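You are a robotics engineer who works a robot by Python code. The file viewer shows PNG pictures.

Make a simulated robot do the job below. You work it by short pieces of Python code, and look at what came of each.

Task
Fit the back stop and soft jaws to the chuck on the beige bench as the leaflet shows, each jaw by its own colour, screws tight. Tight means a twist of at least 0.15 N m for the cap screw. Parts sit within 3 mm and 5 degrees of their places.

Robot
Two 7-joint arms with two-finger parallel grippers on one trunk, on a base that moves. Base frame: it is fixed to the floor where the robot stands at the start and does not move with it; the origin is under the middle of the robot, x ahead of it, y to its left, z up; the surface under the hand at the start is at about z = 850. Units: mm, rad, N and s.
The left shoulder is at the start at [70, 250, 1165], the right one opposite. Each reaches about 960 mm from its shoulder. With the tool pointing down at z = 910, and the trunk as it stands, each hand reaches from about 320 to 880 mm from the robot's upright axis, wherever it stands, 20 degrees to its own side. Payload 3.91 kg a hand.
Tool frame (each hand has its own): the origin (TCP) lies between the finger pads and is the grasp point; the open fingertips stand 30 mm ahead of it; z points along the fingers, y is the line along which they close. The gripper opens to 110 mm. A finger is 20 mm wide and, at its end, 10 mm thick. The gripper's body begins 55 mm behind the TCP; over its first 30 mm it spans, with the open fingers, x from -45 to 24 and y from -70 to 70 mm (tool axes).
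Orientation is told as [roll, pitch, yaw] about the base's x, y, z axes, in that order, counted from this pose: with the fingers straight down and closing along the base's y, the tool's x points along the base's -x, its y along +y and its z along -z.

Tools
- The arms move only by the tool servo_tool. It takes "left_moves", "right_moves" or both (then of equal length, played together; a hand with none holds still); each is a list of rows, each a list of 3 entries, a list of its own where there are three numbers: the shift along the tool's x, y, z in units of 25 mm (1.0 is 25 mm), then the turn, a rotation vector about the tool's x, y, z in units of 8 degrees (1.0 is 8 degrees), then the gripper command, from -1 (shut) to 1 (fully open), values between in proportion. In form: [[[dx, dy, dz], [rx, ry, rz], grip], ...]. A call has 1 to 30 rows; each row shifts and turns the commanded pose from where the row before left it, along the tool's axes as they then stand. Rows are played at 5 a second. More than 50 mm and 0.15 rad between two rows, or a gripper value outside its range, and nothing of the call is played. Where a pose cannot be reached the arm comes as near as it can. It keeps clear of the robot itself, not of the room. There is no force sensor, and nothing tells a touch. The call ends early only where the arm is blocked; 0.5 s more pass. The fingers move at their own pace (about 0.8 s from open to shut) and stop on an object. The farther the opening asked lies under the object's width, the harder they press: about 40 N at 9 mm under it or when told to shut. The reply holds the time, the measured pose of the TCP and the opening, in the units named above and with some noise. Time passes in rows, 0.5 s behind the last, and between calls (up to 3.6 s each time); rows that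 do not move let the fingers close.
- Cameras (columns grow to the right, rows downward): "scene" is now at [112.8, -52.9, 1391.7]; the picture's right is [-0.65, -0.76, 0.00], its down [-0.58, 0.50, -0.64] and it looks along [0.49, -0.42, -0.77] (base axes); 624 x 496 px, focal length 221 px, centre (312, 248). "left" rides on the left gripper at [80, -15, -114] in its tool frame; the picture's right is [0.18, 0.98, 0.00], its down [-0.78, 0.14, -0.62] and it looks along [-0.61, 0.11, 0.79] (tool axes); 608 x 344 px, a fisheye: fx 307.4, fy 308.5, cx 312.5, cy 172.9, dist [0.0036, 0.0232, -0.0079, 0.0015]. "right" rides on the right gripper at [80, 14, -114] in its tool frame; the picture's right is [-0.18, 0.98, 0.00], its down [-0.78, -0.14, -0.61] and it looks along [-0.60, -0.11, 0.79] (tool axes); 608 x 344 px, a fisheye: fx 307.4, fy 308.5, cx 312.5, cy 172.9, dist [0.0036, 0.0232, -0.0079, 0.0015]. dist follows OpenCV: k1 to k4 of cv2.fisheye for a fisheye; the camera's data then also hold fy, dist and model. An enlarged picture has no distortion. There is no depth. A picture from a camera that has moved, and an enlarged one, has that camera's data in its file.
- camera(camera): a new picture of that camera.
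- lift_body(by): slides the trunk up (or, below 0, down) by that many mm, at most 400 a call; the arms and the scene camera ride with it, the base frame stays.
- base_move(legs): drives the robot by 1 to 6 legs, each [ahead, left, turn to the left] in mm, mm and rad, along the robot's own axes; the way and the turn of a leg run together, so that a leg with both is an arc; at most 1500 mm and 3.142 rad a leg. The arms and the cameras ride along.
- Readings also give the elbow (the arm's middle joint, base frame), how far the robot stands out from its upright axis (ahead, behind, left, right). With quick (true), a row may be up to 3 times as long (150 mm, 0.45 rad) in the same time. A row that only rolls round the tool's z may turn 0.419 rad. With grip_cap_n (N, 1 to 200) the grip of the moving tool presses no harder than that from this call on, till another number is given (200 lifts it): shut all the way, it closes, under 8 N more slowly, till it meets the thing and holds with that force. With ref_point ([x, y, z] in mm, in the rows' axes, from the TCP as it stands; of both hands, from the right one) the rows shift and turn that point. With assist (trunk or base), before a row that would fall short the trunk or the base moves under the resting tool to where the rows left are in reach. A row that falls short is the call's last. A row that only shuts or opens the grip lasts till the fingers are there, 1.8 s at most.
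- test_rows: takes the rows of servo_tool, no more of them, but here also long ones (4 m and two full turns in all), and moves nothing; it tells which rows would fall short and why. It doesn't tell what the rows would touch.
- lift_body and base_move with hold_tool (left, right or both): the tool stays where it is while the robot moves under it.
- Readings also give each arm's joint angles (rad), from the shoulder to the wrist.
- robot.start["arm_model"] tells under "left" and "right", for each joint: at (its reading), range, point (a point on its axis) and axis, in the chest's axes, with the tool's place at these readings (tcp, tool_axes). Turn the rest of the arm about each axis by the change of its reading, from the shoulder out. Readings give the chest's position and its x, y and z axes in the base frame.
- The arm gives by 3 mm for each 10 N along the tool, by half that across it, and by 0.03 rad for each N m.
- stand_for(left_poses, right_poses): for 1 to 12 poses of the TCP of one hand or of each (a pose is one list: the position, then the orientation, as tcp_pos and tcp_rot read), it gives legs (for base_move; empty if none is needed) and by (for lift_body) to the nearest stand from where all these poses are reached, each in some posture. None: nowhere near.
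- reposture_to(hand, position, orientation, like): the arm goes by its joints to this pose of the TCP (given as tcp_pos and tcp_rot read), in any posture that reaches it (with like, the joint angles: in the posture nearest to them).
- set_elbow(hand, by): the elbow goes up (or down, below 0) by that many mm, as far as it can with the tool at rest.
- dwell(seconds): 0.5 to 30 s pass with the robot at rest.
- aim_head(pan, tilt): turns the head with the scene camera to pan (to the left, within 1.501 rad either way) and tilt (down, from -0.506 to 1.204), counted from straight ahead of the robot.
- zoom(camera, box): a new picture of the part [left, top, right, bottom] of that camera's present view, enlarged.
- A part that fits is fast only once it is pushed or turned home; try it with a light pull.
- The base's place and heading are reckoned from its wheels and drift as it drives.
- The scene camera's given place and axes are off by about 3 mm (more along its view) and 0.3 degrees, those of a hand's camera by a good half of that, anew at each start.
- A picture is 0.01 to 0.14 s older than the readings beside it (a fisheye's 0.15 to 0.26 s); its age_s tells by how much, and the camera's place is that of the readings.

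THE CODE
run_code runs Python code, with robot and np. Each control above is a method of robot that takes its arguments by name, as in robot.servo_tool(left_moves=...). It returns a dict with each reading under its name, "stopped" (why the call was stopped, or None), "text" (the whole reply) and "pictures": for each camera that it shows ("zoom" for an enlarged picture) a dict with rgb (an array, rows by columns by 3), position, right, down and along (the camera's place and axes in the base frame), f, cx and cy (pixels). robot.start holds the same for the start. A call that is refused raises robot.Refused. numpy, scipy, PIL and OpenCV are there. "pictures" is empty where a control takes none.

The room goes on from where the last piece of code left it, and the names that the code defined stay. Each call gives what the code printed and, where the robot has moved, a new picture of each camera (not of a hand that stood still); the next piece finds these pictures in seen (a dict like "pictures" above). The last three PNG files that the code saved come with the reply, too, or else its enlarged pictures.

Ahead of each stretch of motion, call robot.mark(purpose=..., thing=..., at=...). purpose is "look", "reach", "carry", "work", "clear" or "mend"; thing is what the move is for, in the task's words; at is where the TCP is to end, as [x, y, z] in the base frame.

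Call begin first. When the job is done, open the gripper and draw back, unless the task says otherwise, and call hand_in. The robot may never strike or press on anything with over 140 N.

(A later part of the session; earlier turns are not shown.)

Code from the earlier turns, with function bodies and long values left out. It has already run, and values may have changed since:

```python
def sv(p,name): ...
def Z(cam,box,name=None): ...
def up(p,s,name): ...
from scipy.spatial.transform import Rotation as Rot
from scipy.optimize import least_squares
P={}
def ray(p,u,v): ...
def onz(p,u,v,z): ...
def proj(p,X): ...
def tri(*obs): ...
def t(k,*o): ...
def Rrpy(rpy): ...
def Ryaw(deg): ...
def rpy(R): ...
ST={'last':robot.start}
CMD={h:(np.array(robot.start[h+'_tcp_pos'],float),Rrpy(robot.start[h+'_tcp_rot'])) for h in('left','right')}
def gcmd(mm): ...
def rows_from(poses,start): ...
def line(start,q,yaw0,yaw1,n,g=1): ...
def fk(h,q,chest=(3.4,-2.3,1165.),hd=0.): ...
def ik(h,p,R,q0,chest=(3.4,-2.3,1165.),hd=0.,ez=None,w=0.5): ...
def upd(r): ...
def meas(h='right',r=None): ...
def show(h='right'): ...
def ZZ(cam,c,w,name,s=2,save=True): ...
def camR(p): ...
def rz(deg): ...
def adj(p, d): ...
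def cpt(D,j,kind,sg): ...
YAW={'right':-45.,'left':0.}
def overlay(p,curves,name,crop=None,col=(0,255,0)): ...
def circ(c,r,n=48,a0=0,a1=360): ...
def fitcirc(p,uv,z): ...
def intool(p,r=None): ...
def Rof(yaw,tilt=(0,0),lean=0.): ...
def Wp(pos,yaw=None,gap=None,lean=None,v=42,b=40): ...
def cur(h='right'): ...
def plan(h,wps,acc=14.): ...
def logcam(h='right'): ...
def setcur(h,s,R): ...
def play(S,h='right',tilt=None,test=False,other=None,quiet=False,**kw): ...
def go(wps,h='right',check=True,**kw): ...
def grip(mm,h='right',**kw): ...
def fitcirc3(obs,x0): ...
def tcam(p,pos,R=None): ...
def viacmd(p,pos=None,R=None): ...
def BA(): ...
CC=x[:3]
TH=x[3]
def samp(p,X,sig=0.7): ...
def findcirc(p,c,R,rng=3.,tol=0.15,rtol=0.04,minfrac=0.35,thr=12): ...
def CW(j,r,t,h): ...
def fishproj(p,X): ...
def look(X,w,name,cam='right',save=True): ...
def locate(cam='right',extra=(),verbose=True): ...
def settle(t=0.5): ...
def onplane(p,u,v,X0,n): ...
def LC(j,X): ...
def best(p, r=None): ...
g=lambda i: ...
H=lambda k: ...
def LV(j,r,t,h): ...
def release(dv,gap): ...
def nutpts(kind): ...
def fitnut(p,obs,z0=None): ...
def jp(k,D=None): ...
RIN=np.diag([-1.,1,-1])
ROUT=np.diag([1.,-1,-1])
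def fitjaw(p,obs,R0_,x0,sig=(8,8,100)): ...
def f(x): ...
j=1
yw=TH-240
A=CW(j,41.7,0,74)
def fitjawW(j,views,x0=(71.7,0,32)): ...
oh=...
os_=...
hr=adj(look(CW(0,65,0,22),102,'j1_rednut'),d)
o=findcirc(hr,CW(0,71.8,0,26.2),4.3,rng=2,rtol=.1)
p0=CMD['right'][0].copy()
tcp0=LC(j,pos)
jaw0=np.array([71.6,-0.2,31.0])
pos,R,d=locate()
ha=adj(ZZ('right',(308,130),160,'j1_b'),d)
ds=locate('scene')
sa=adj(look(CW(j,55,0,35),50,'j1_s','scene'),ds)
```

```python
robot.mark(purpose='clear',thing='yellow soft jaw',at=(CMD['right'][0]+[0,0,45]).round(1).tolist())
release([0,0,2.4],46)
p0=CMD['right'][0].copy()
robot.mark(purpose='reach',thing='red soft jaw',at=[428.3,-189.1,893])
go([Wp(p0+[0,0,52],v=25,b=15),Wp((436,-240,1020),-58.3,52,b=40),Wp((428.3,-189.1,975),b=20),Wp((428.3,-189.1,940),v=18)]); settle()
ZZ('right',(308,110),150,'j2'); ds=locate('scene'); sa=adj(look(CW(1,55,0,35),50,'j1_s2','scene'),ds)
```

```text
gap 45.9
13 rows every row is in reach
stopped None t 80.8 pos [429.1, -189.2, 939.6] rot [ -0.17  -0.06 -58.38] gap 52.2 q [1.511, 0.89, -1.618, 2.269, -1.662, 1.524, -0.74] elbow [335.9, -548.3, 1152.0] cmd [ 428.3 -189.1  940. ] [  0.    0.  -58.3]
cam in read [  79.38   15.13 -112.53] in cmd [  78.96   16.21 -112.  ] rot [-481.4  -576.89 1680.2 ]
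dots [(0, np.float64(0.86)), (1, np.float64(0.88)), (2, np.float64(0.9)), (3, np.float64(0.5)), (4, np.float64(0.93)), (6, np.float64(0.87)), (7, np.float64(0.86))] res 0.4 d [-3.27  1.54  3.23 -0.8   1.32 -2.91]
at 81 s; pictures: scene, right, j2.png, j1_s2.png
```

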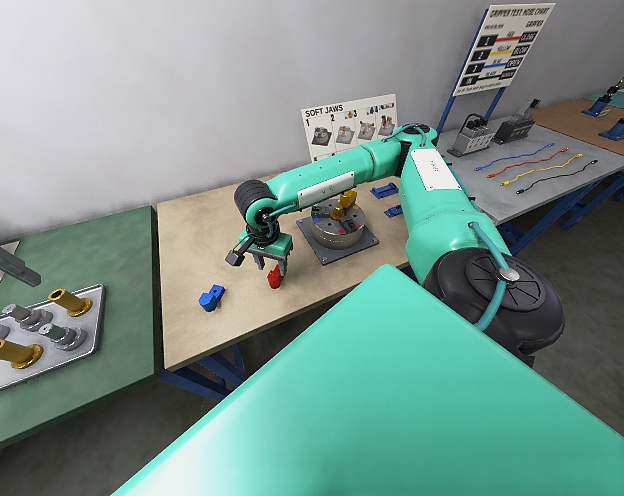

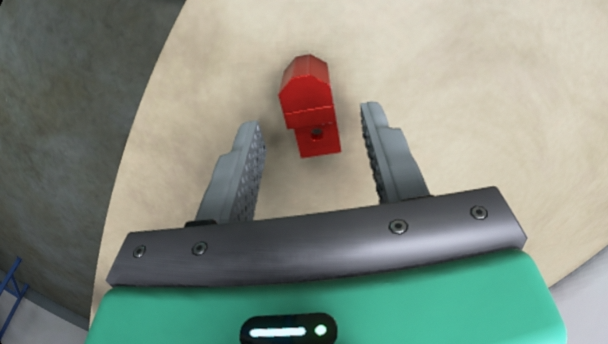

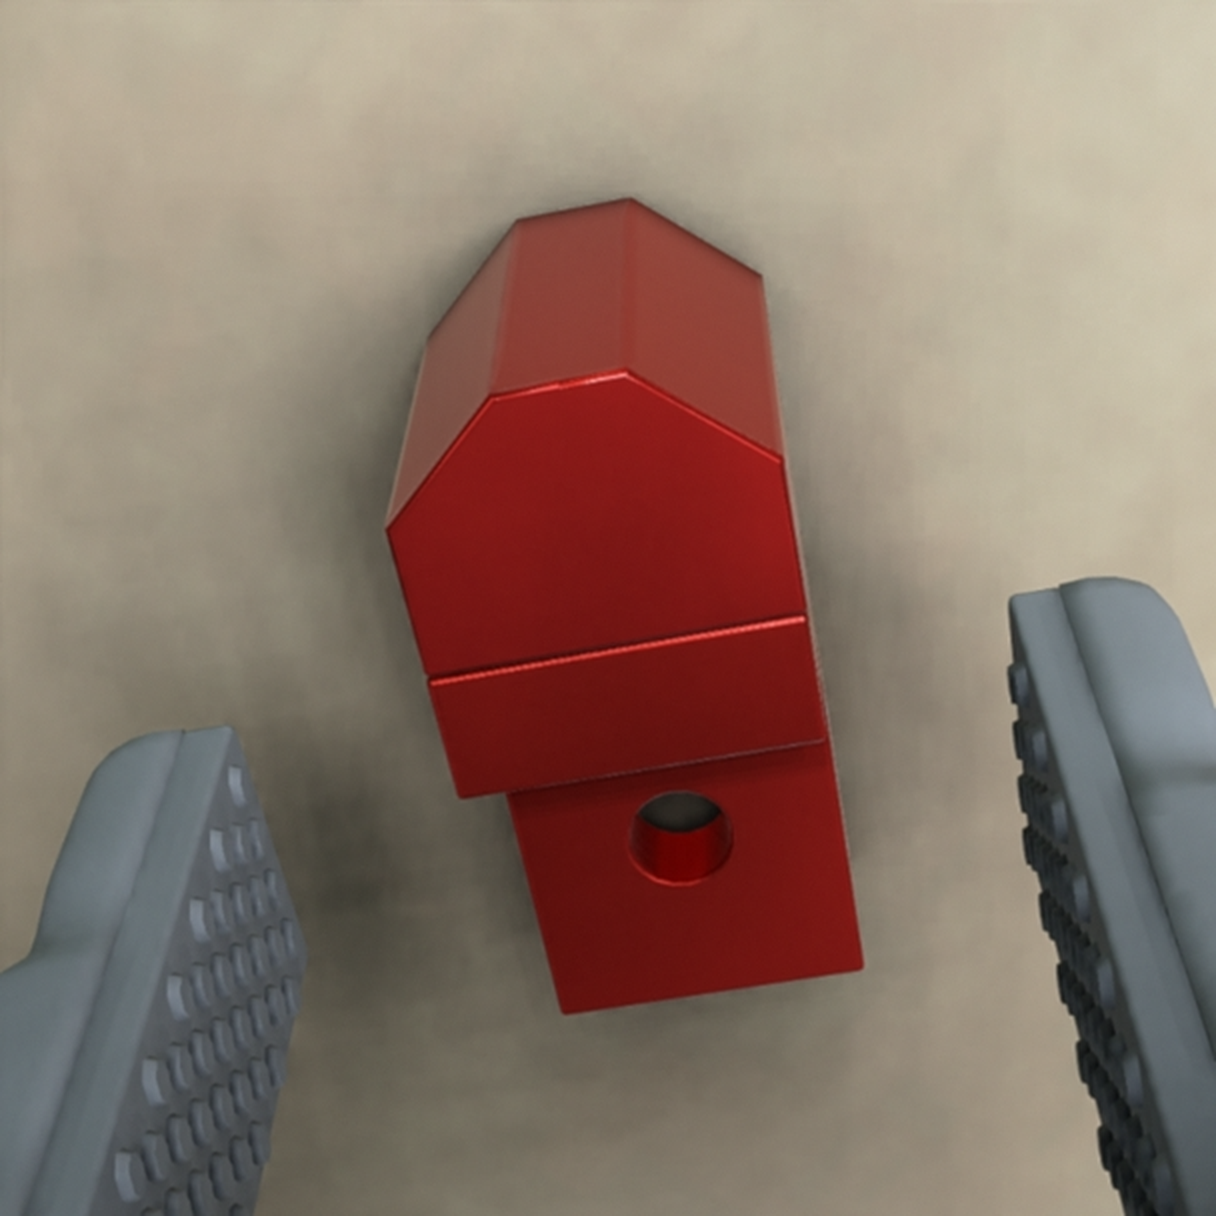

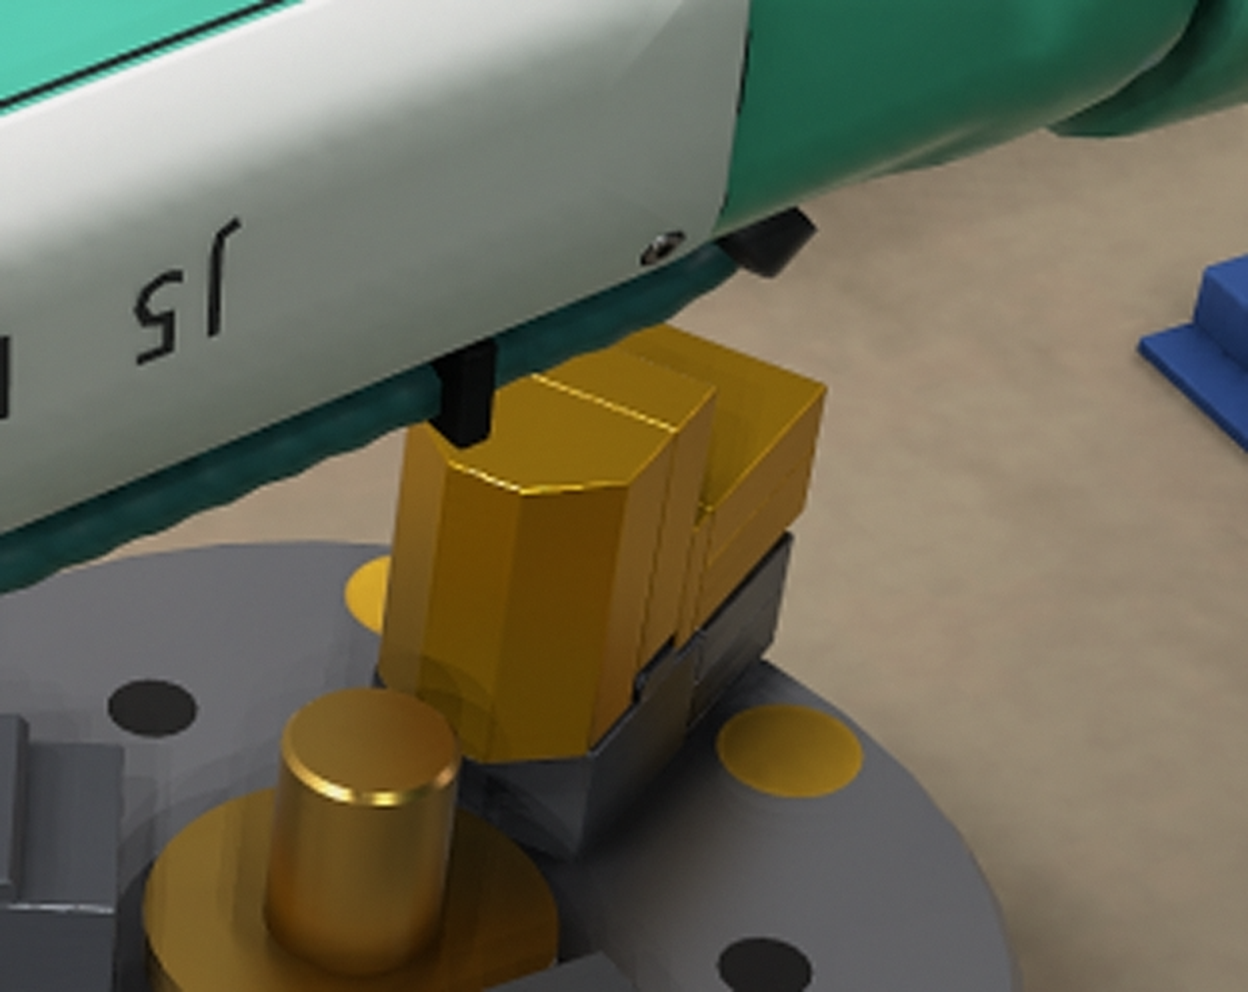

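```python
o2={'h':(681,838),'o-':(563,1015),'o+':(864,968),'s-':(460,799),'s+':(824,740),'m-':(428,679),'m+':(806,615),'e-':(386,529),'e+':(782,459),'n-':(491,396),'n+':(627,371),'nb-':(517,219),'nb+':(632,197),'eb-':(428,340),'eb+':(763,274)}
J2=fitjaw(P['j2'],o2,RIN,[-30,0,89])
G=CMD['right'][0]+CMD['right'][1]@np.array([J2[0]+30,J2[1],J2[2]-42])
go([Wp(G+[0,0,15],YAW['right']-np.degrees(J2[5]/1000),44,v=16,b=5),Wp(G,v=10)]); grip(0)
assert 28.5<ST['last']['right_finger_gap']<31
j=0; yw=TH-360; p0=CMD['right'][0].copy(); A=CW(j,41.7,0,74)
robot.mark(purpose='carry',thing='red soft jaw',at=CW(j,41.7,0,59.8).round(1).tolist())
w=[Wp(p0+[0,0,45],v=25,b=25),Wp((420,-290,1020),-120),Wp(CW(j,44,-12,95),yw+3,b=22),Wp(CW(j,41.7,0,84),yw,b=5,v=20),Wp(A,v=10)]
print(np.array([np.r_[LC(0,s[:3]),s[3]] for s in plan('right',w)])); go(w,test=True)
```

```text
jaw origin in tool [-28.37  -1.45  89.41  -0.34  -2.36  -4.69] res [-0.1 -1.2  0.6  0.4  0.1  1.8 -0.4  0.9  1.4 -0.  -1.4 -1.3 -0.2 -1.8  0.8  1.3  0.1  0.9 -0.3  0.4  0.3  0.2  0.7  0.3 -0.7  0.4  2.  -3.2 -2.8
  0.8 -0.1 -0.6 -0.1]
5 rows every row is in reach
stopped None t 82.6 pos [425.6, -187.9, 894.0] rot [ -0.29   0.06 -58.38] gap 44.9 q [1.426, 0.881, -1.667, 2.251, -1.773, 1.47, -0.737] elbow [337.4, -547.4, 1128.7] cmd [ 426.21 -188.47  892.59] [  0.     0.   -58.03]
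cam in read [  78.79   15.47 -111.2 ] in cmd [  79.38   16.29 -112.61] rot [-482.28 -574.82 1677.93]
stopped None t 83.2 pos [425.8, -187.7, 894.4] rot [ -0.29   0.06 -58.1 ] gap 29.6 q [1.426, 0.88, -1.667, 2.251, -1.772, 1.47, -0.742] elbow [337.4, -547.4, 1128.7] cmd [ 426.21 -188.47  892.59] [  0.     0.   -58.03]
cam in read [  77.36   15.37 -111.8 ] in cmd [  78.1    16.08 -113.61] rot [-480.06 -578.03 1678.46]
[[  97.62 -251.29  -30.15  -58.03]
 [  97.53 -250.85   -7.56  -58.31]
 [  95.63 -241.6    12.64  -64.06]
 [  93.1  -229.3    22.81  -71.7 ]
 [  90.57 -217.01   32.98  -79.35]
 [  88.03 -204.71   43.16  -87.  ]
 [  85.5  -192.41   53.33  -94.65]
 [  82.97 -180.12   63.5  -102.3 ]
 [  80.44 -167.82   73.67 -109.95]
 [  77.79 -155.23   82.75 -117.6 ]
 [  74.68 -141.44   87.39 -125.25]
 [  71.19 -126.69   88.46 -132.89]
 [  67.68 -111.88   89.3  -140.54]
 [  64.17  -97.07   90.15 -148.19]
 [  60.66  -82.27   90.99 -155.84]
 [  57.15  -67.46   91.84 -163.49]
 [  53.64  -52.65   92.68 -171.14]
 [  50.13  -37.84   93.53 -178.79]
 [  46.66  -23.2    94.36 -186.35]
 [  43.89  -11.27   93.59 -192.11]
 [  41.75   -0.26   81.55 -195.07]
 [  41.7    -0.     74.   -195.13]]
22 rows every row is in reach
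at 83 s; pictures: scene, right
```

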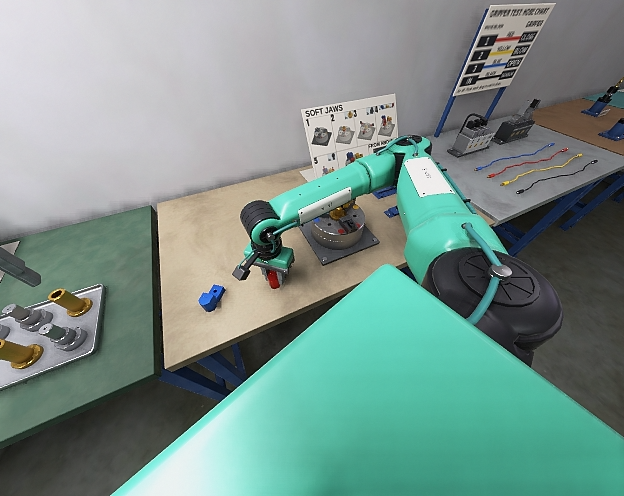

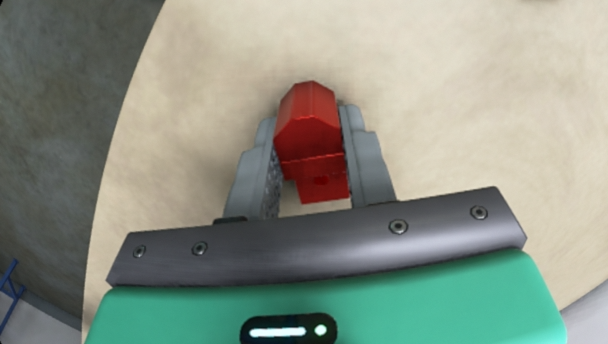

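```python
go(w); settle()
pos,R,d=locate(); ha=adj(ZZ('right',(308,130),160,'j2_a'),d); ds=locate('scene'); sa=adj(look(CW(j,55,0,35),50,'j2_s','scene'),ds)
```

```text
22 rows every row is in reach
stopped None t 88.3 pos [414.6, -445.6, 1006.7] rot [ -0.11  -0.11 165.01] gap 29.6 q [1.585, 1.536, -1.484, 2.173, -1.513, 1.651, 0.901] elbow [103.6, -648.3, 1164.0] cmd [ 414.59 -445.64 1006.96] [  0.     0.   164.87]
cam in read [  81.51   15.06 -112.99] in cmd [  81.76   15.03 -112.54] rot [-481.86 -578.87 1677.48]
dots [(0, np.float64(1.0)), (2, np.float64(1.0)), (7, np.float64(0.74))] res 0.4 d [-2.31  1.14 -0.41 -0.21  0.96 -0.88]
true tcp [ 414.89 -445.25 1008.74] minus cmd [0.3  0.39 1.78] minus read [0.29 0.35 2.04] rot err mrad [2.66 2.1  2.26]
dots [(1, np.float64(0.87)), (2, np.float64(0.9)), (4, np.float64(0.94)), (7, np.float64(0.91))] res 0.5 d [-3.35  0.91  2.03 -1.36  0.49 -2.06]
at 89 s; pictures: scene, right, j2_a.png, j2_s.png
```

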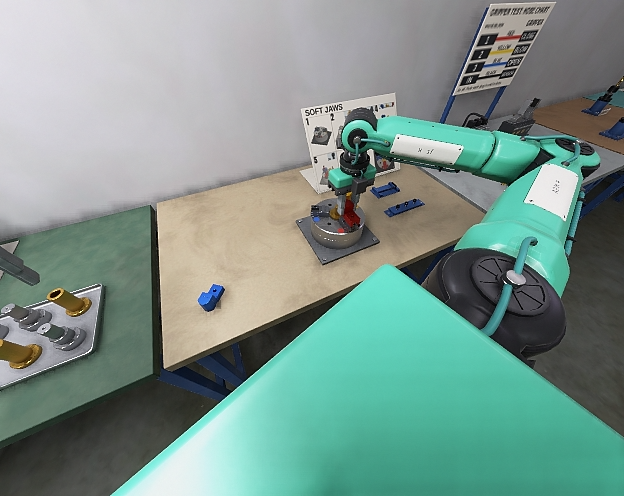

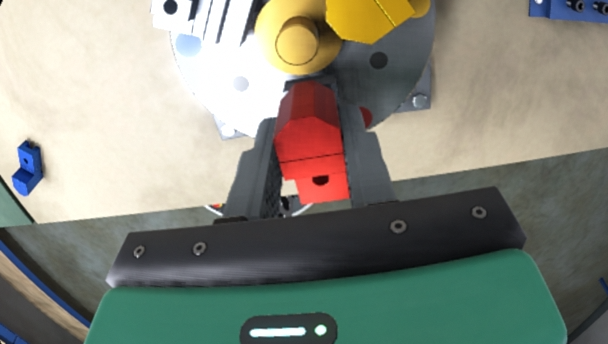

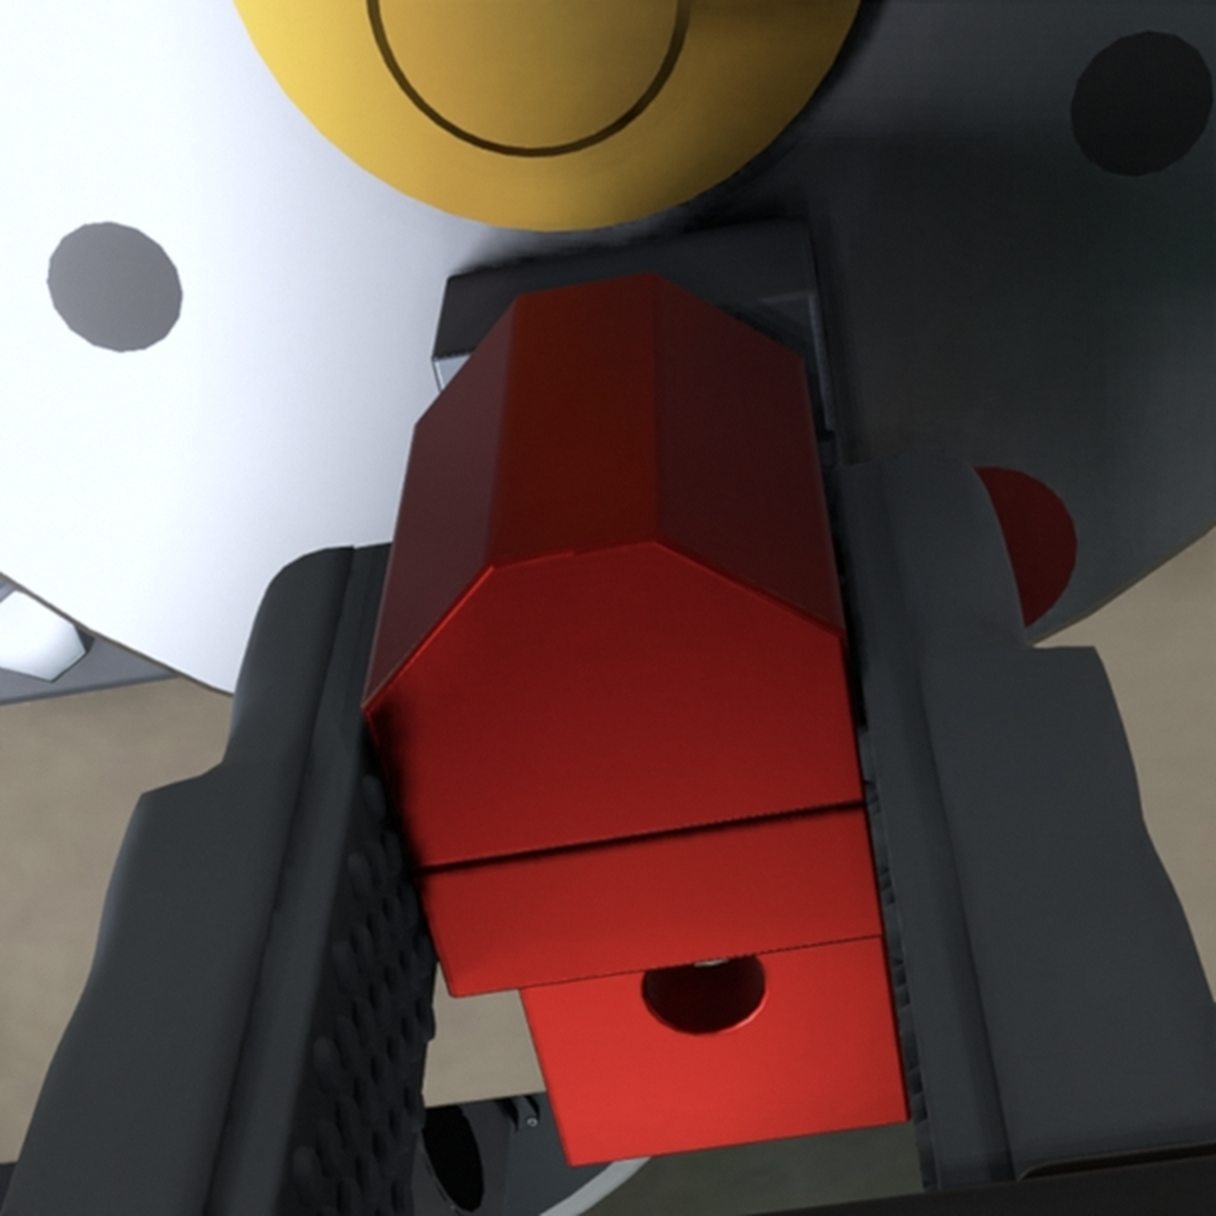

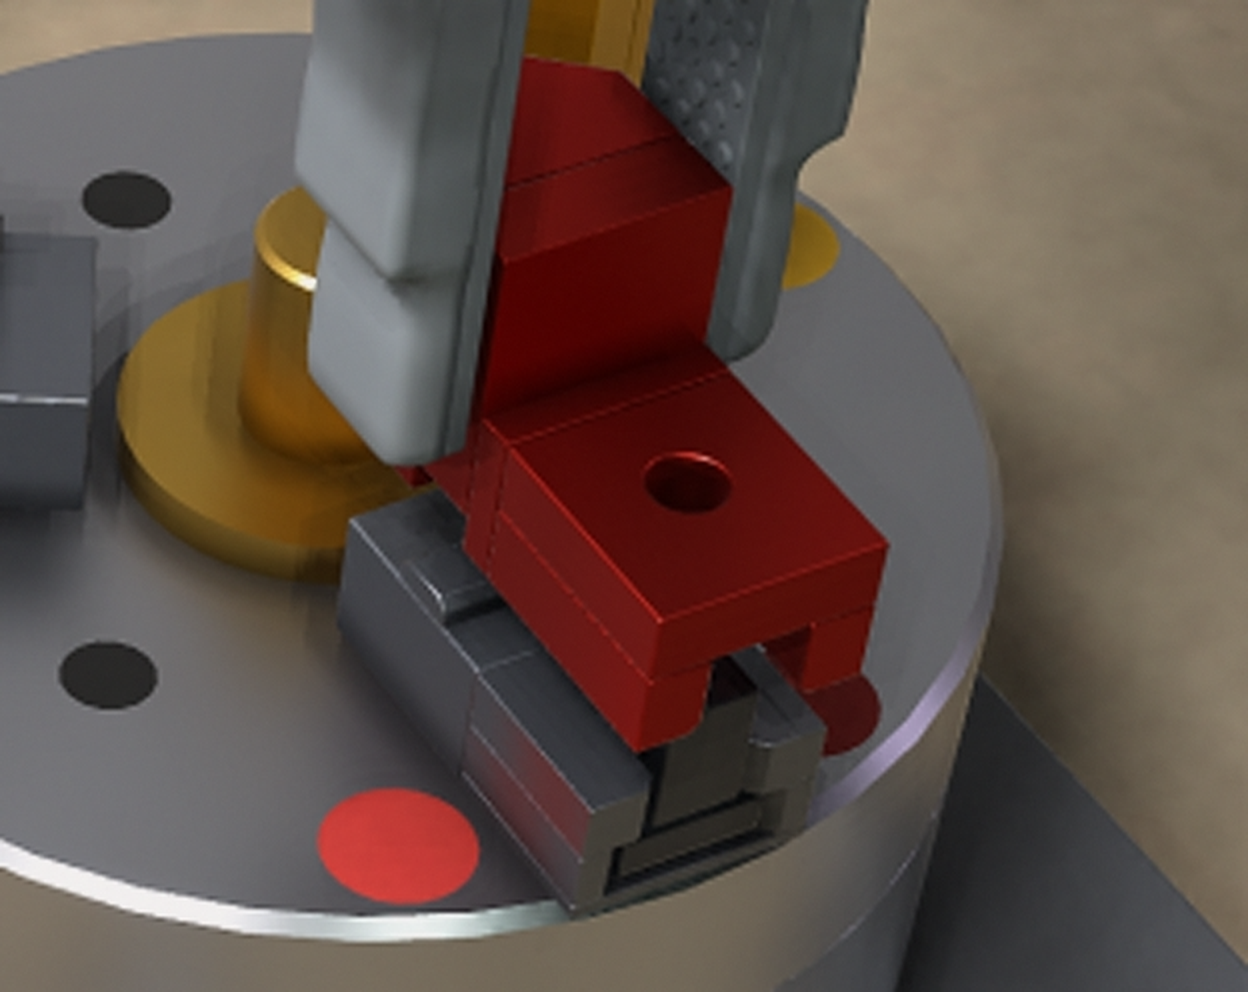

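```python
oh2={'h':(704,987),'o-':(567,1166),'o+':(908,1121),'s-':(451,997),'s+':(882,936),'m-':(416,871),'m+':(864,803),'e-':(364,710),'e+':(843,634),'n-':(492,566),'n+':(657,540),'nb-':(519,295),'nb+':(654,272),'eb-':(415,427),'eb+':(805,358)}
os2={'h':(688,483),'o-':(661,621),'o+':(889,545),'ob-':(640,752),'ob+':(863,675),'s-':(499,261),'s+':(732,187),'sl+':(706,345),'sl-':(483,421),'e+':(620,71)}
fitjawW(0,[(ha,oh2,2)]);X=fitjawW(0,[(ha,oh2,2),(sa,os2,2)])
print([LC(0,onz(ha,*uv,CC[2]+17.6)) for uv in[(433,359),(812,294)]],[LC(0,onz(sa,*uv,CC[2]+17.6)) for uv in[(351,522),(593,811),(824,729)]])
```

```text
jaw origin (r,t,h) [71.8  -0.72 32.49] rot mrad [-7.13 -6.39 -1.03] groove centre [46.9  -0.7  32.33] max res 2.3
jaw origin (r,t,h) [72.66 -0.72 31.43] rot mrad [-4.09 -9.78  0.28] groove centre [47.76 -0.72 31.19] max res 3.4
[array([ 30.31, -15.67,  17.6 ]), array([30.31, 15.6 , 17.6 ])] [array([ 31.25, -16.11,  17.6 ]), array([ 85.1 , -15.67,  17.6 ]), array([85.15, 15.36, 17.6 ])]
at 89 s; pictures: none, as the robot has not moved
```

```python
p0=CMD['right'][0].copy()
go([Wp(p0+LV(j,-.45,.8,-3),v=4,b=1),Wp(p0+LV(j,-.45,.8,-16.2),v=4)]); settle()
pos,R,d=locate(); ha=adj(ZZ('right',(308,130),160,'j2_b'),d); fitjawW(0,[(ha,oh2,2)],(71.7,0,18)); ds=locate('scene'); sa=adj(look(CW(j,55,0,35),50,'j2_s','scene'),ds)
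```

```text
5 rows every row is in reach
stopped None t 90.1 pos [415.8, -447.3, 994.2] rot [  0.06   0.06 165.01] gap 29.6 q [1.557, 1.536, -1.497, 2.173, -1.543, 1.618, 0.899] elbow [102.9, -647.8, 1165.4] cmd [ 414.82 -446.53  990.76] [  0.     0.   164.87]
cam in read [  79.23   12.99 -112.01] in cmd [  80.3    13.16 -115.54] rot [-484.18 -576.26 1680.5 ]
dots [(0, np.float64(1.0)), (2, np.float64(1.0)), (7, np.float64(0.71))] res 0.3 d [-1.25  0.7  -0.24  0.51  0.46  1.58]
true tcp [ 415.45 -445.24  995.19] minus cmd [0.63 1.29 4.43] minus read [-0.45  2.06  0.99] rot err mrad [-3.87  0.91  2.55]
jaw origin (r,t,h) [71.12 -0.63 18.85] rot mrad [-1.35 -3.54 -0.75] groove centre [46.22 -0.61 18.76] max res 2.4
dots [(1, np.float64(0.88)), (2, np.float64(0.9)), (4, np.float64(0.88)), (7, np.float64(0.93))] res 0.4 d [-3.69  0.98  1.98 -1.38  0.05 -2.07]
at 91 s; pictures: scene, right, j2_b.png, j2_s.png
```

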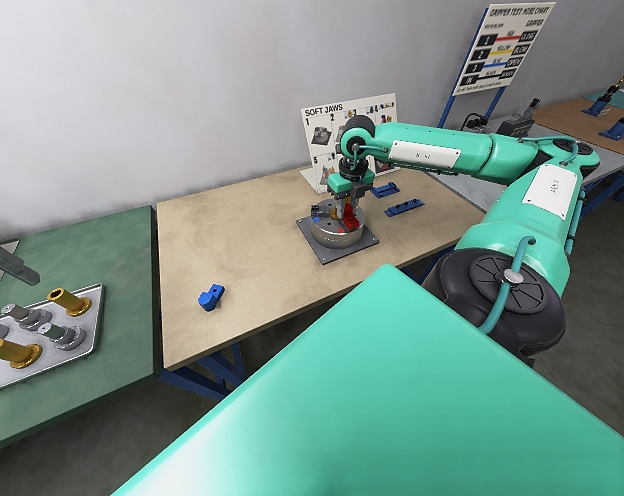

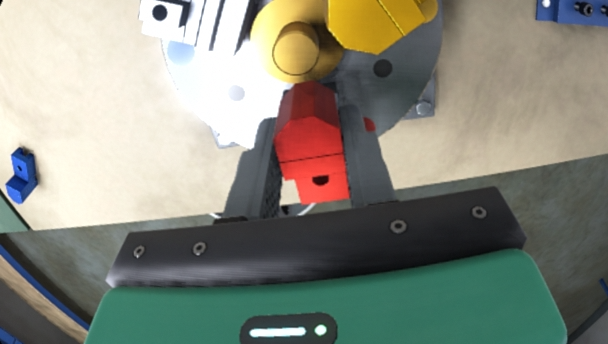

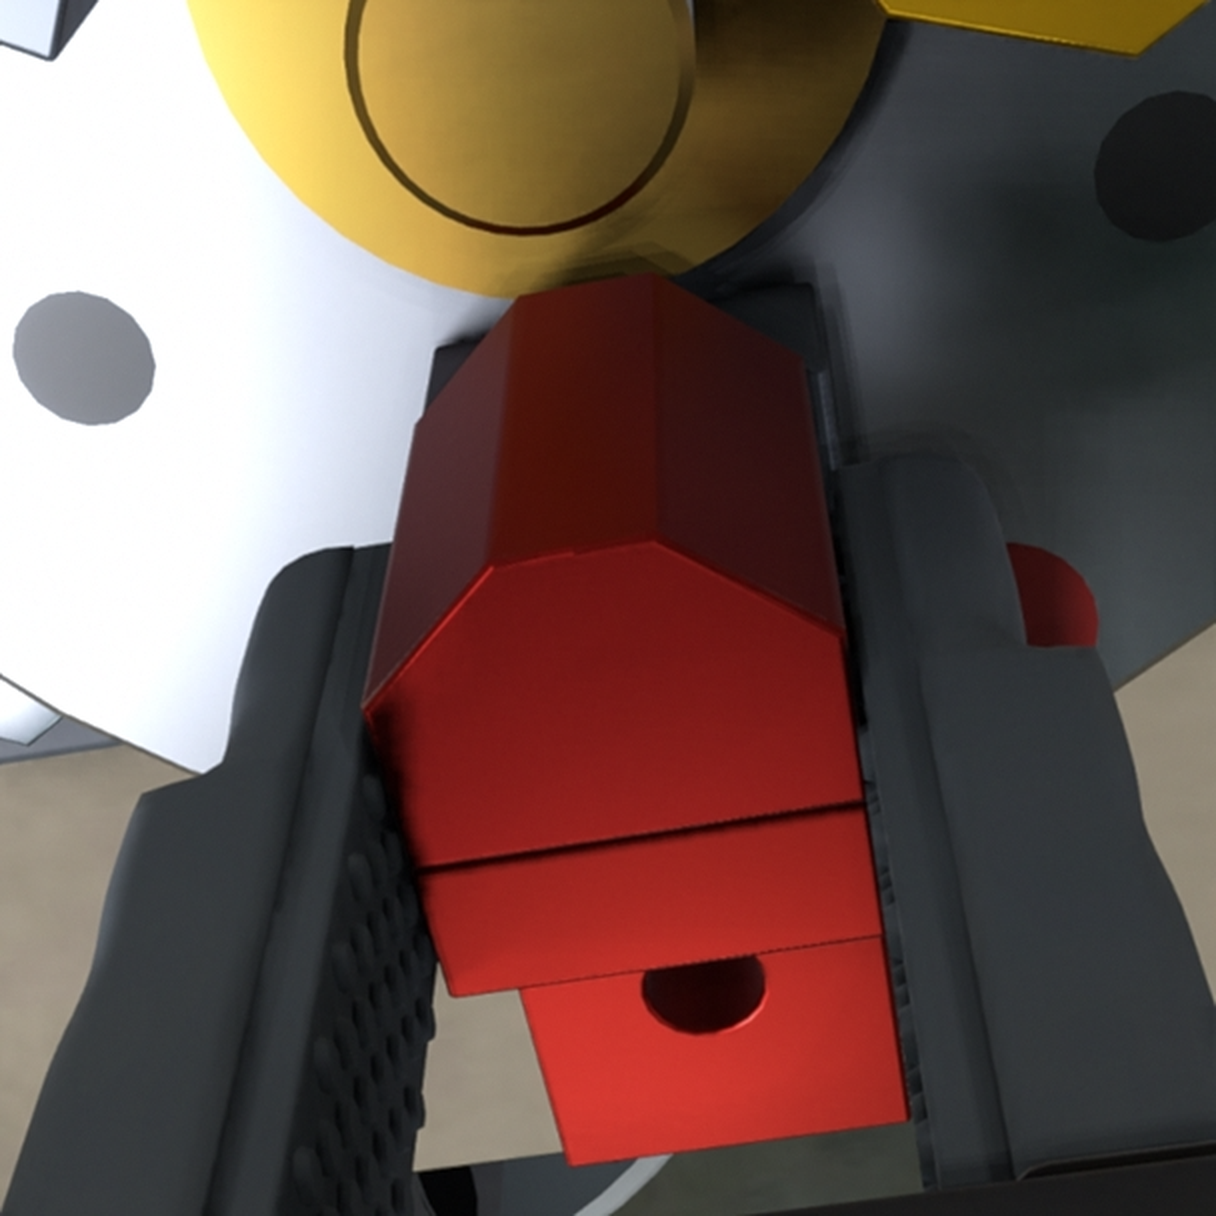

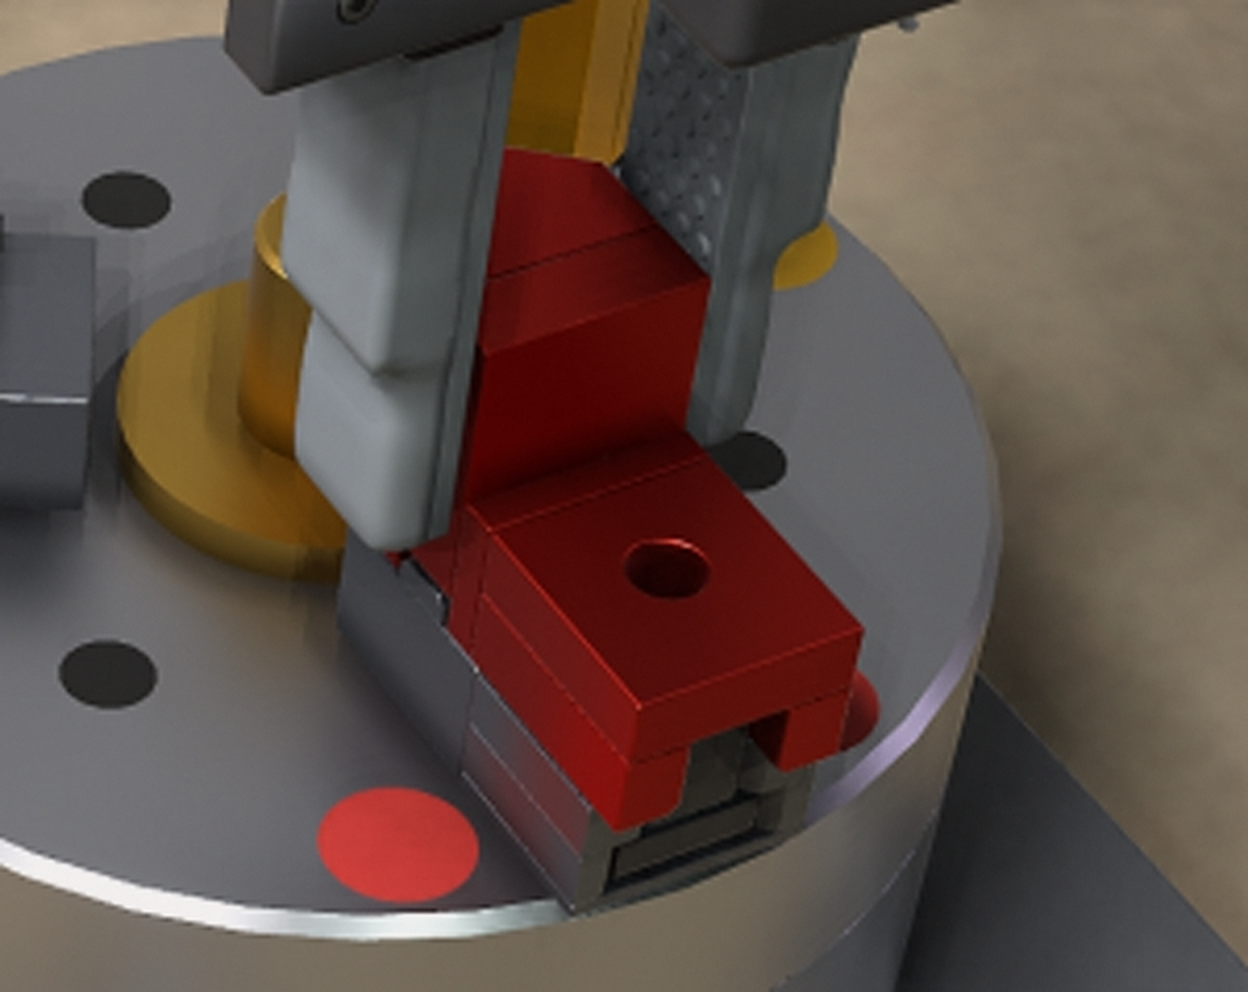

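```python
p0=CMD['right'][0].copy()
go([Wp(p0+LV(j,0,.45,2.6),v=3)]); settle()
pos,R,d=locate(); ha=adj(ZZ('right',(308,130),160,'j2_b',save=False),d); fitjawW(0,[(ha,oh2,2)],(71.7,0,18)); ds=locate('scene'); sa=adj(look(CW(j,55,0,35),50,'j2_s','scene'),ds)
```

```text
1 rows every row is in reach
stopped None t 91.0 pos [415.8, -447.8, 994.3] rot [ -0.06   0.06 165.13] gap 29.6 q [1.557, 1.539, -1.497, 2.173, -1.538, 1.618, 0.895] elbow [103.8, -650.8, 1168.0] cmd [ 414.7  -446.97  993.36] [  0.     0.   164.87]
cam in read [  78.91   12.59 -112.53] in cmd [  80.13   12.86 -113.54] rot [-484.38 -579.62 1679.49]
dots [(0, np.float64(1.0)), (2, np.float64(1.0)), (7, np.float64(0.7))] res 0.5 d [-0.91 -0.03 -0.94 -0.49  0.48  0.25]
true tcp [ 415.35 -446.03  995.37] minus cmd [0.64 0.93 2.01] minus read [-0.15  0.47  1.57] rot err mrad [0.25 1.34 2.89]
jaw origin (r,t,h) [71.09  0.02 19.06] rot mrad [-5.07 -5.01 -0.42] groove centre [46.19  0.03 18.94] max res 2.4
dots [(1, np.float64(0.87)), (2, np.float64(0.91)), (4, np.float64(0.93)), (7, np.float64(0.91))] res 0.4 d [-3.66  1.14  1.96 -1.72  0.25 -2.11]
at 92 s; pictures: scene, j2_s.png
```

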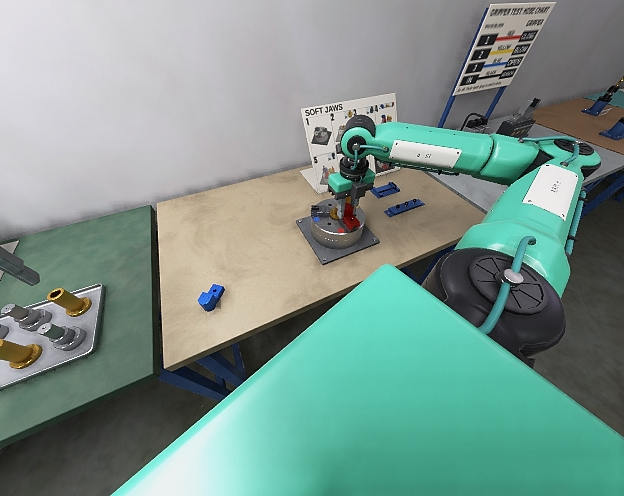

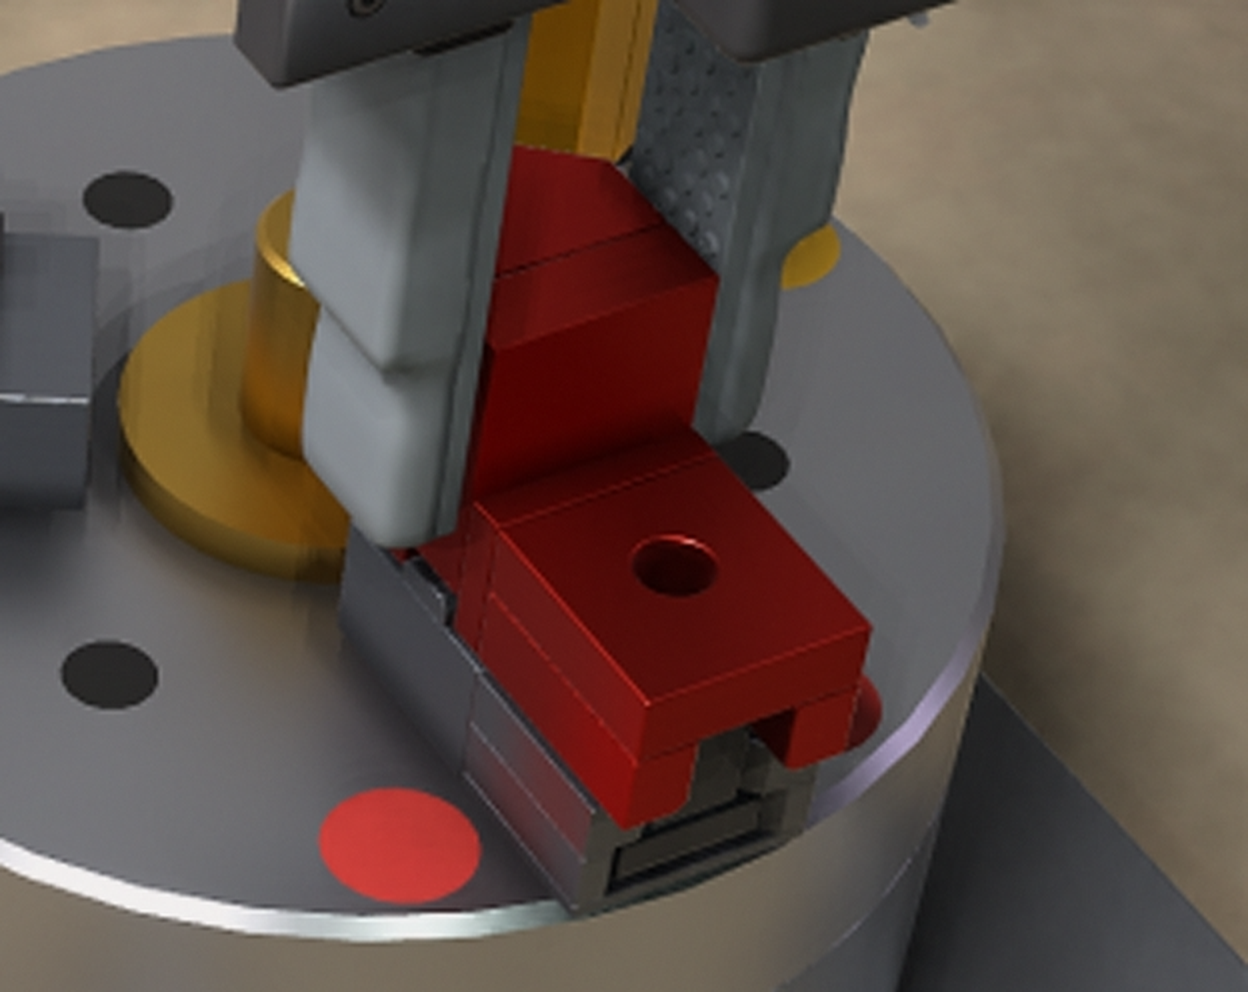

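```python
robot.mark(purpose='clear',thing='red soft jaw',at=(CMD['right'][0]+[0,0,45]).round(1).tolist())
grip(44,quiet=True); print(ST['last']['right_finger_gap'])
p0=CMD['right'][0].copy()
robot.mark(purpose='reach',thing='blue soft jaw',at=[482.1,-21.6,893])
go([Wp(p0+[0,0,52],v=25,b=15),Wp((474,-80,1025),-234.5,52,b=40),Wp((482.1,-21.6,978),b=20),Wp((482.1,-21.6,940),v=18)]); settle()
ZZ('right',(308,90),170,'j3'); ds=locate('scene'); sa=adj(look(CW(0,20,0,35),65,'j2_s2','scene'),ds)
```

```text
43.5
16 rows every row is in reach
stopped None t 96.7 pos [482.9, -21.1, 941.8] rot [  0.     0.11 125.71] gap 51.7 q [1.566, 0.403, -1.656, 1.937, -1.611, 1.492, 2.484] elbow [445.3, -389.2, 1163.6] cmd [482.1 -21.6 940. ] [  0.    0.  125.5]
cam in read [  79.72   12.93 -111.74] in cmd [  79.6   11.7 -113.7] rot [-484.15 -576.22 1677.23]
dots [(1, np.float64(0.87)), (2, np.float64(0.91)), (4, np.float64(0.9)), (7, np.float64(0.94))] res 0.3 d [-3.5   1.22  1.44 -2.32  0.23 -1.92]
at 97 s; pictures: scene, right, j3.png, j2_s2.png
```

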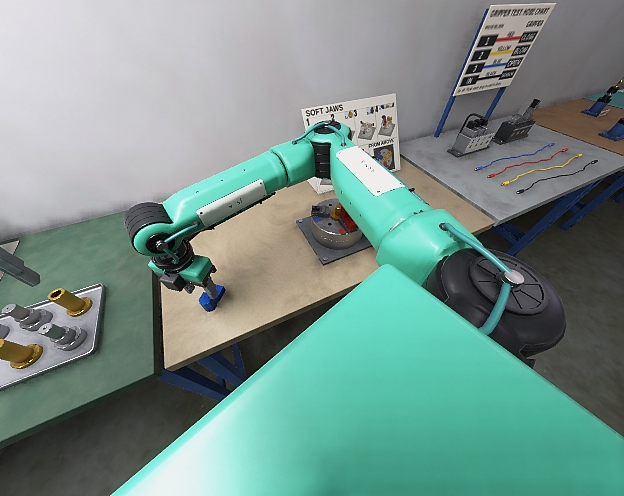

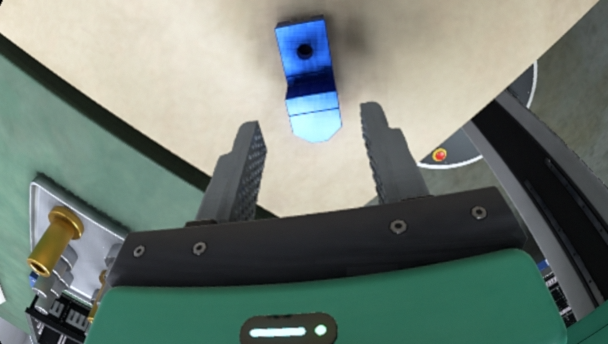

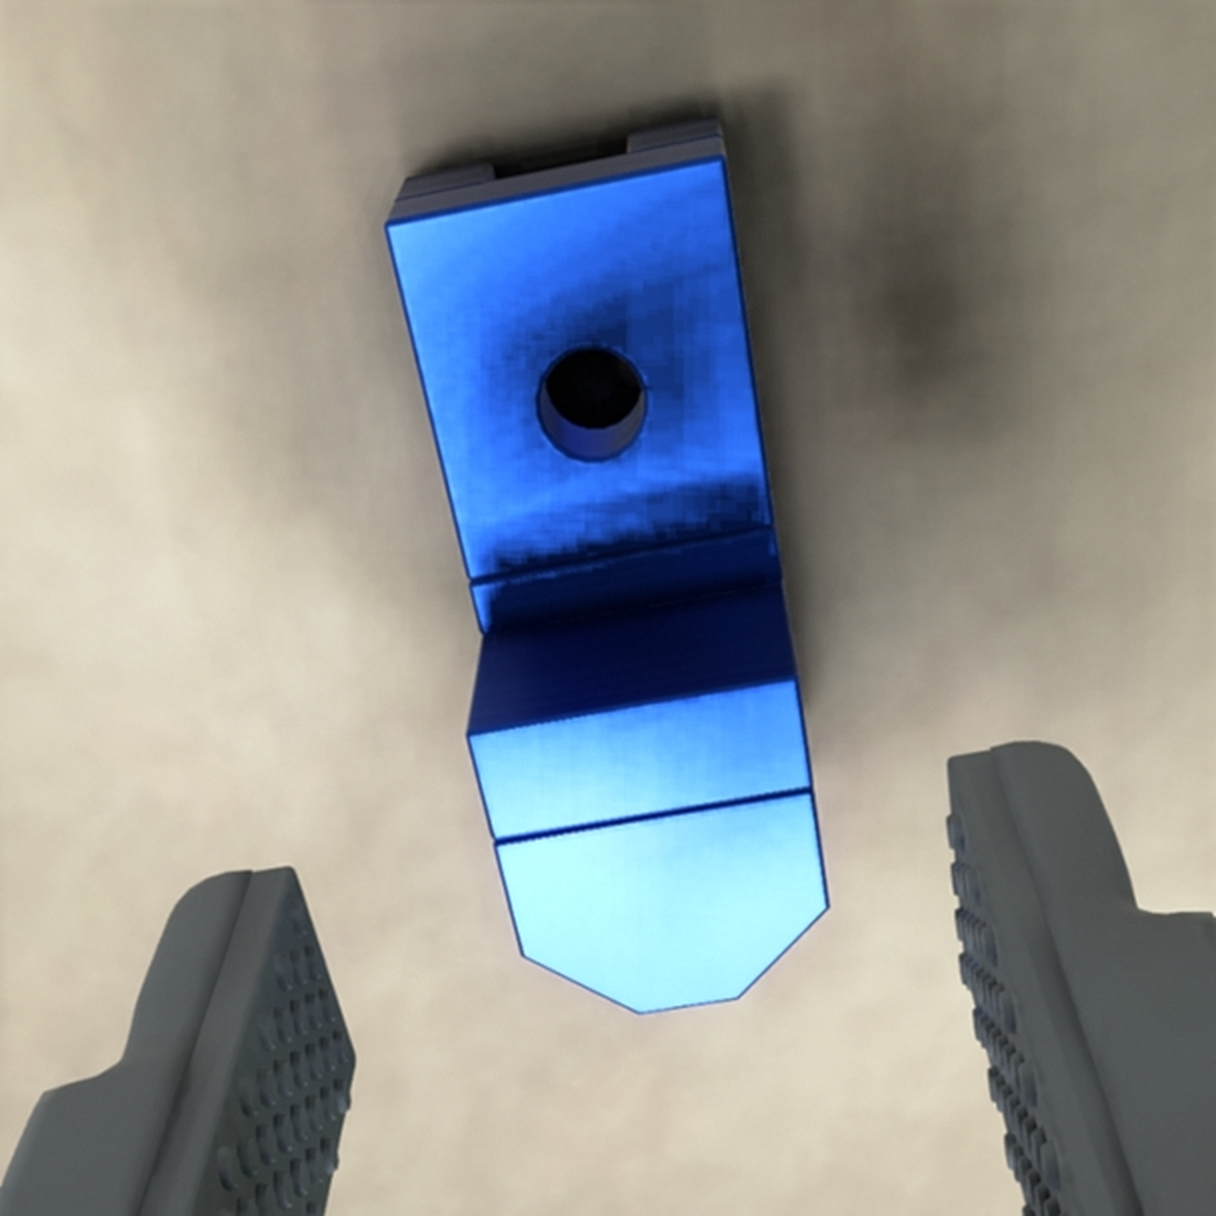

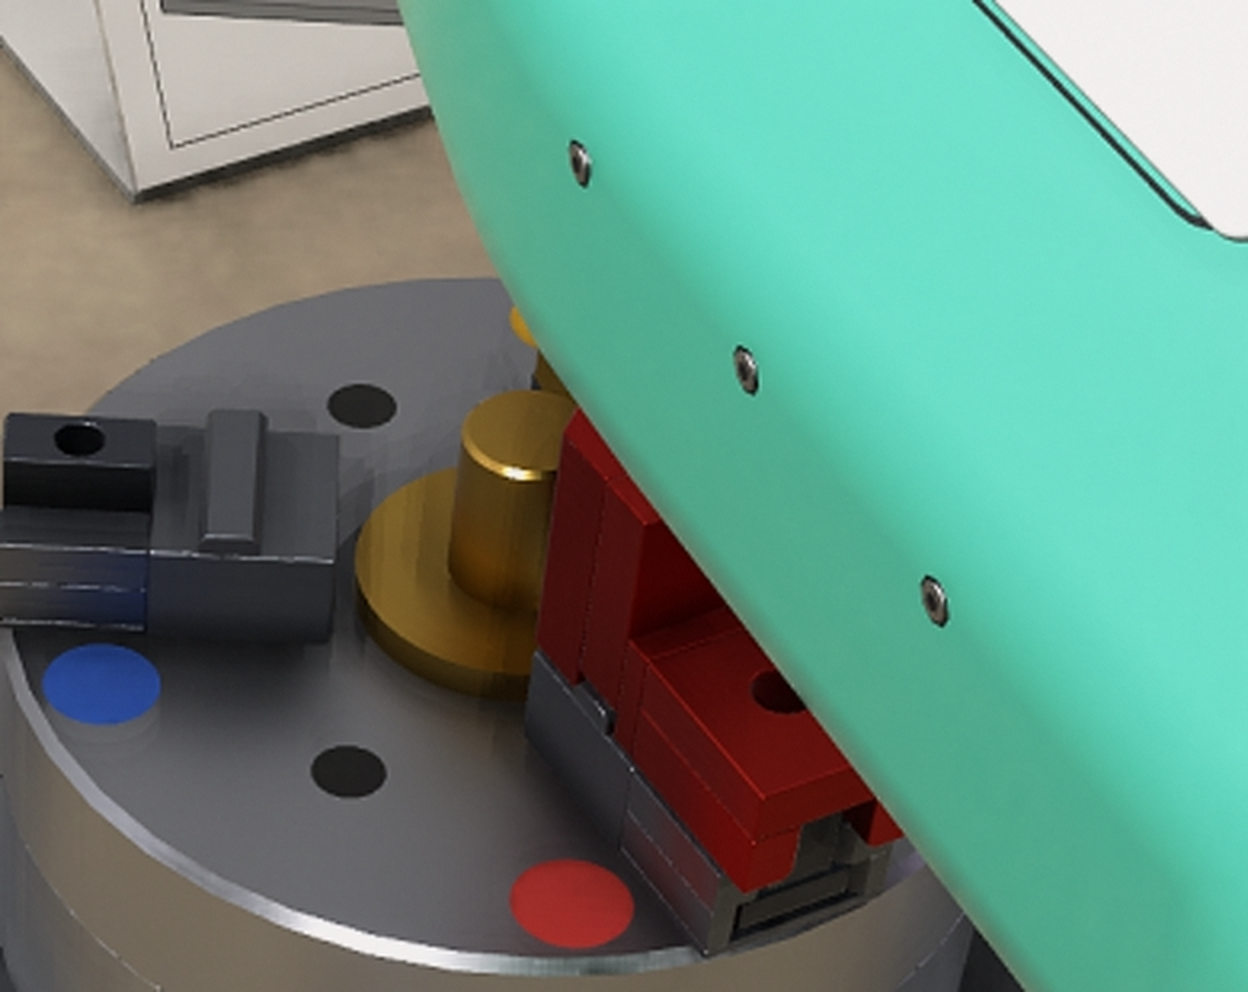

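```python
o3={'h':(593,404),'o+':(386,225),'o-':(724,157),'ob+':(405,179),'ob-':(719,119),'s+':(468,735),'s-':(797,678),'m+':(495,843),'m-':(813,790),'e+':(523,957),'e-':(830,908),'n+':(640,1014),'n-':(738,999),'sl+':(484,634)}
J3=fitjaw(P['j3'],o3,ROUT,[30,0,89])
G=CMD['right'][0]+CMD['right'][1]@np.array([J3[0]-30,J3[1],J3[2]-42]); print(G)
assert abs(G[2]-892.5)<3
go([Wp(G+[0,0,15],YAW['right']-np.degrees(J3[5]/1000),44,v=16,b=5),Wp(G,v=10)]); grip(0)
assert 28.5<ST['last']['right_finger_gap']<31
j=2; yw=TH-300; p0=CMD['right'][0].copy(); A=CW(j,41.7,0,74)
robot.mark(purpose='carry',thing='blue soft jaw',at=CW(j,41.7,0,59.8).round(1).tolist())
w=[Wp(p0+[0,0,45],v=25,b=25),Wp((500,-180,1022),-190),Wp(CW(j,60,12,95),yw-2,b=22),Wp(CW(j,41.7,0,86),yw,b=6,v=20),Wp(A,v=10)]
print(np.array([np.r_[LC(2,s[:3]),s[3]] for s in plan('right',w)])); go(w,test=True)
```

```text
jaw origin in tool [29.61  1.27 90.71  2.12 -0.11  2.61] res [ 0.2  0.4 -0.3 -0.5  0.5 -0.1  2.2  0.4 -1.9 -2.1 -0.2 -1.2  0.6 -0.1  0.2  0.2 -0.1  1.4  0.3 -1.1 -1.3  0.1 -0.8 -0.4  0.9 -0.6 -0.4  3.8  0.5
 -0.   0.1]
[480.84 -22.02 891.29]
5 rows every row is in reach
stopped None t 98.4 pos [482.8, -22.3, 890.8] rot [  0.34   0.17 125.19] gap 44.5 q [1.496, 0.401, -1.707, 1.922, -1.696, 1.442, 2.489] elbow [447.5, -389.8, 1134.9] cmd [480.84 -22.02 891.29] [  0.     0.   125.35]
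cam in read [  81.35   14.74 -114.27] in cmd [  82.33   12.84 -114.11] rot [-482.42 -579.62 1676.81]
stopped None t 99.5 pos [480.9, -21.0, 892.9] rot [ -0.06   0.   125.25] gap 29.8 q [1.494, 0.405, -1.707, 1.927, -1.7, 1.44, 2.491] elbow [444.1, -388.3, 1133.8] cmd [480.84 -22.02 891.29] [  0.     0.   125.35]
cam in read [  81.41   14.81 -111.51] in cmd [  80.59   14.43 -113.11] rot [-481.14 -578.63 1678.18]
[[ 324.96  289.62  -30.81 -234.65]
 [ 324.09  288.5    -6.81 -234.25]
 [ 310.76  271.42   15.75 -228.17]
 [ 293.36  249.1    31.   -220.23]
 [ 275.95  226.79   46.24 -212.29]
 [ 258.55  204.47   61.48 -204.35]
 [ 241.1   182.15   76.64 -196.41]
 [ 221.08  159.66   87.01 -188.47]
 [ 197.17  136.89   90.1  -180.53]
 [ 172.07  114.04   91.   -172.59]
 [ 146.98   91.19   91.9  -164.65]
 [ 121.88   68.35   92.79 -156.71]
 [  96.79   45.5    93.69 -148.77]
 [  72.59   23.47   94.55 -141.12]
 [  52.74    7.26   91.39 -136.36]
 [  41.81    0.07   81.75 -135.14]
 [  41.7    -0.     74.   -135.13]]
17 rows every row is in reach
at 100 s; pictures: scene, right
```

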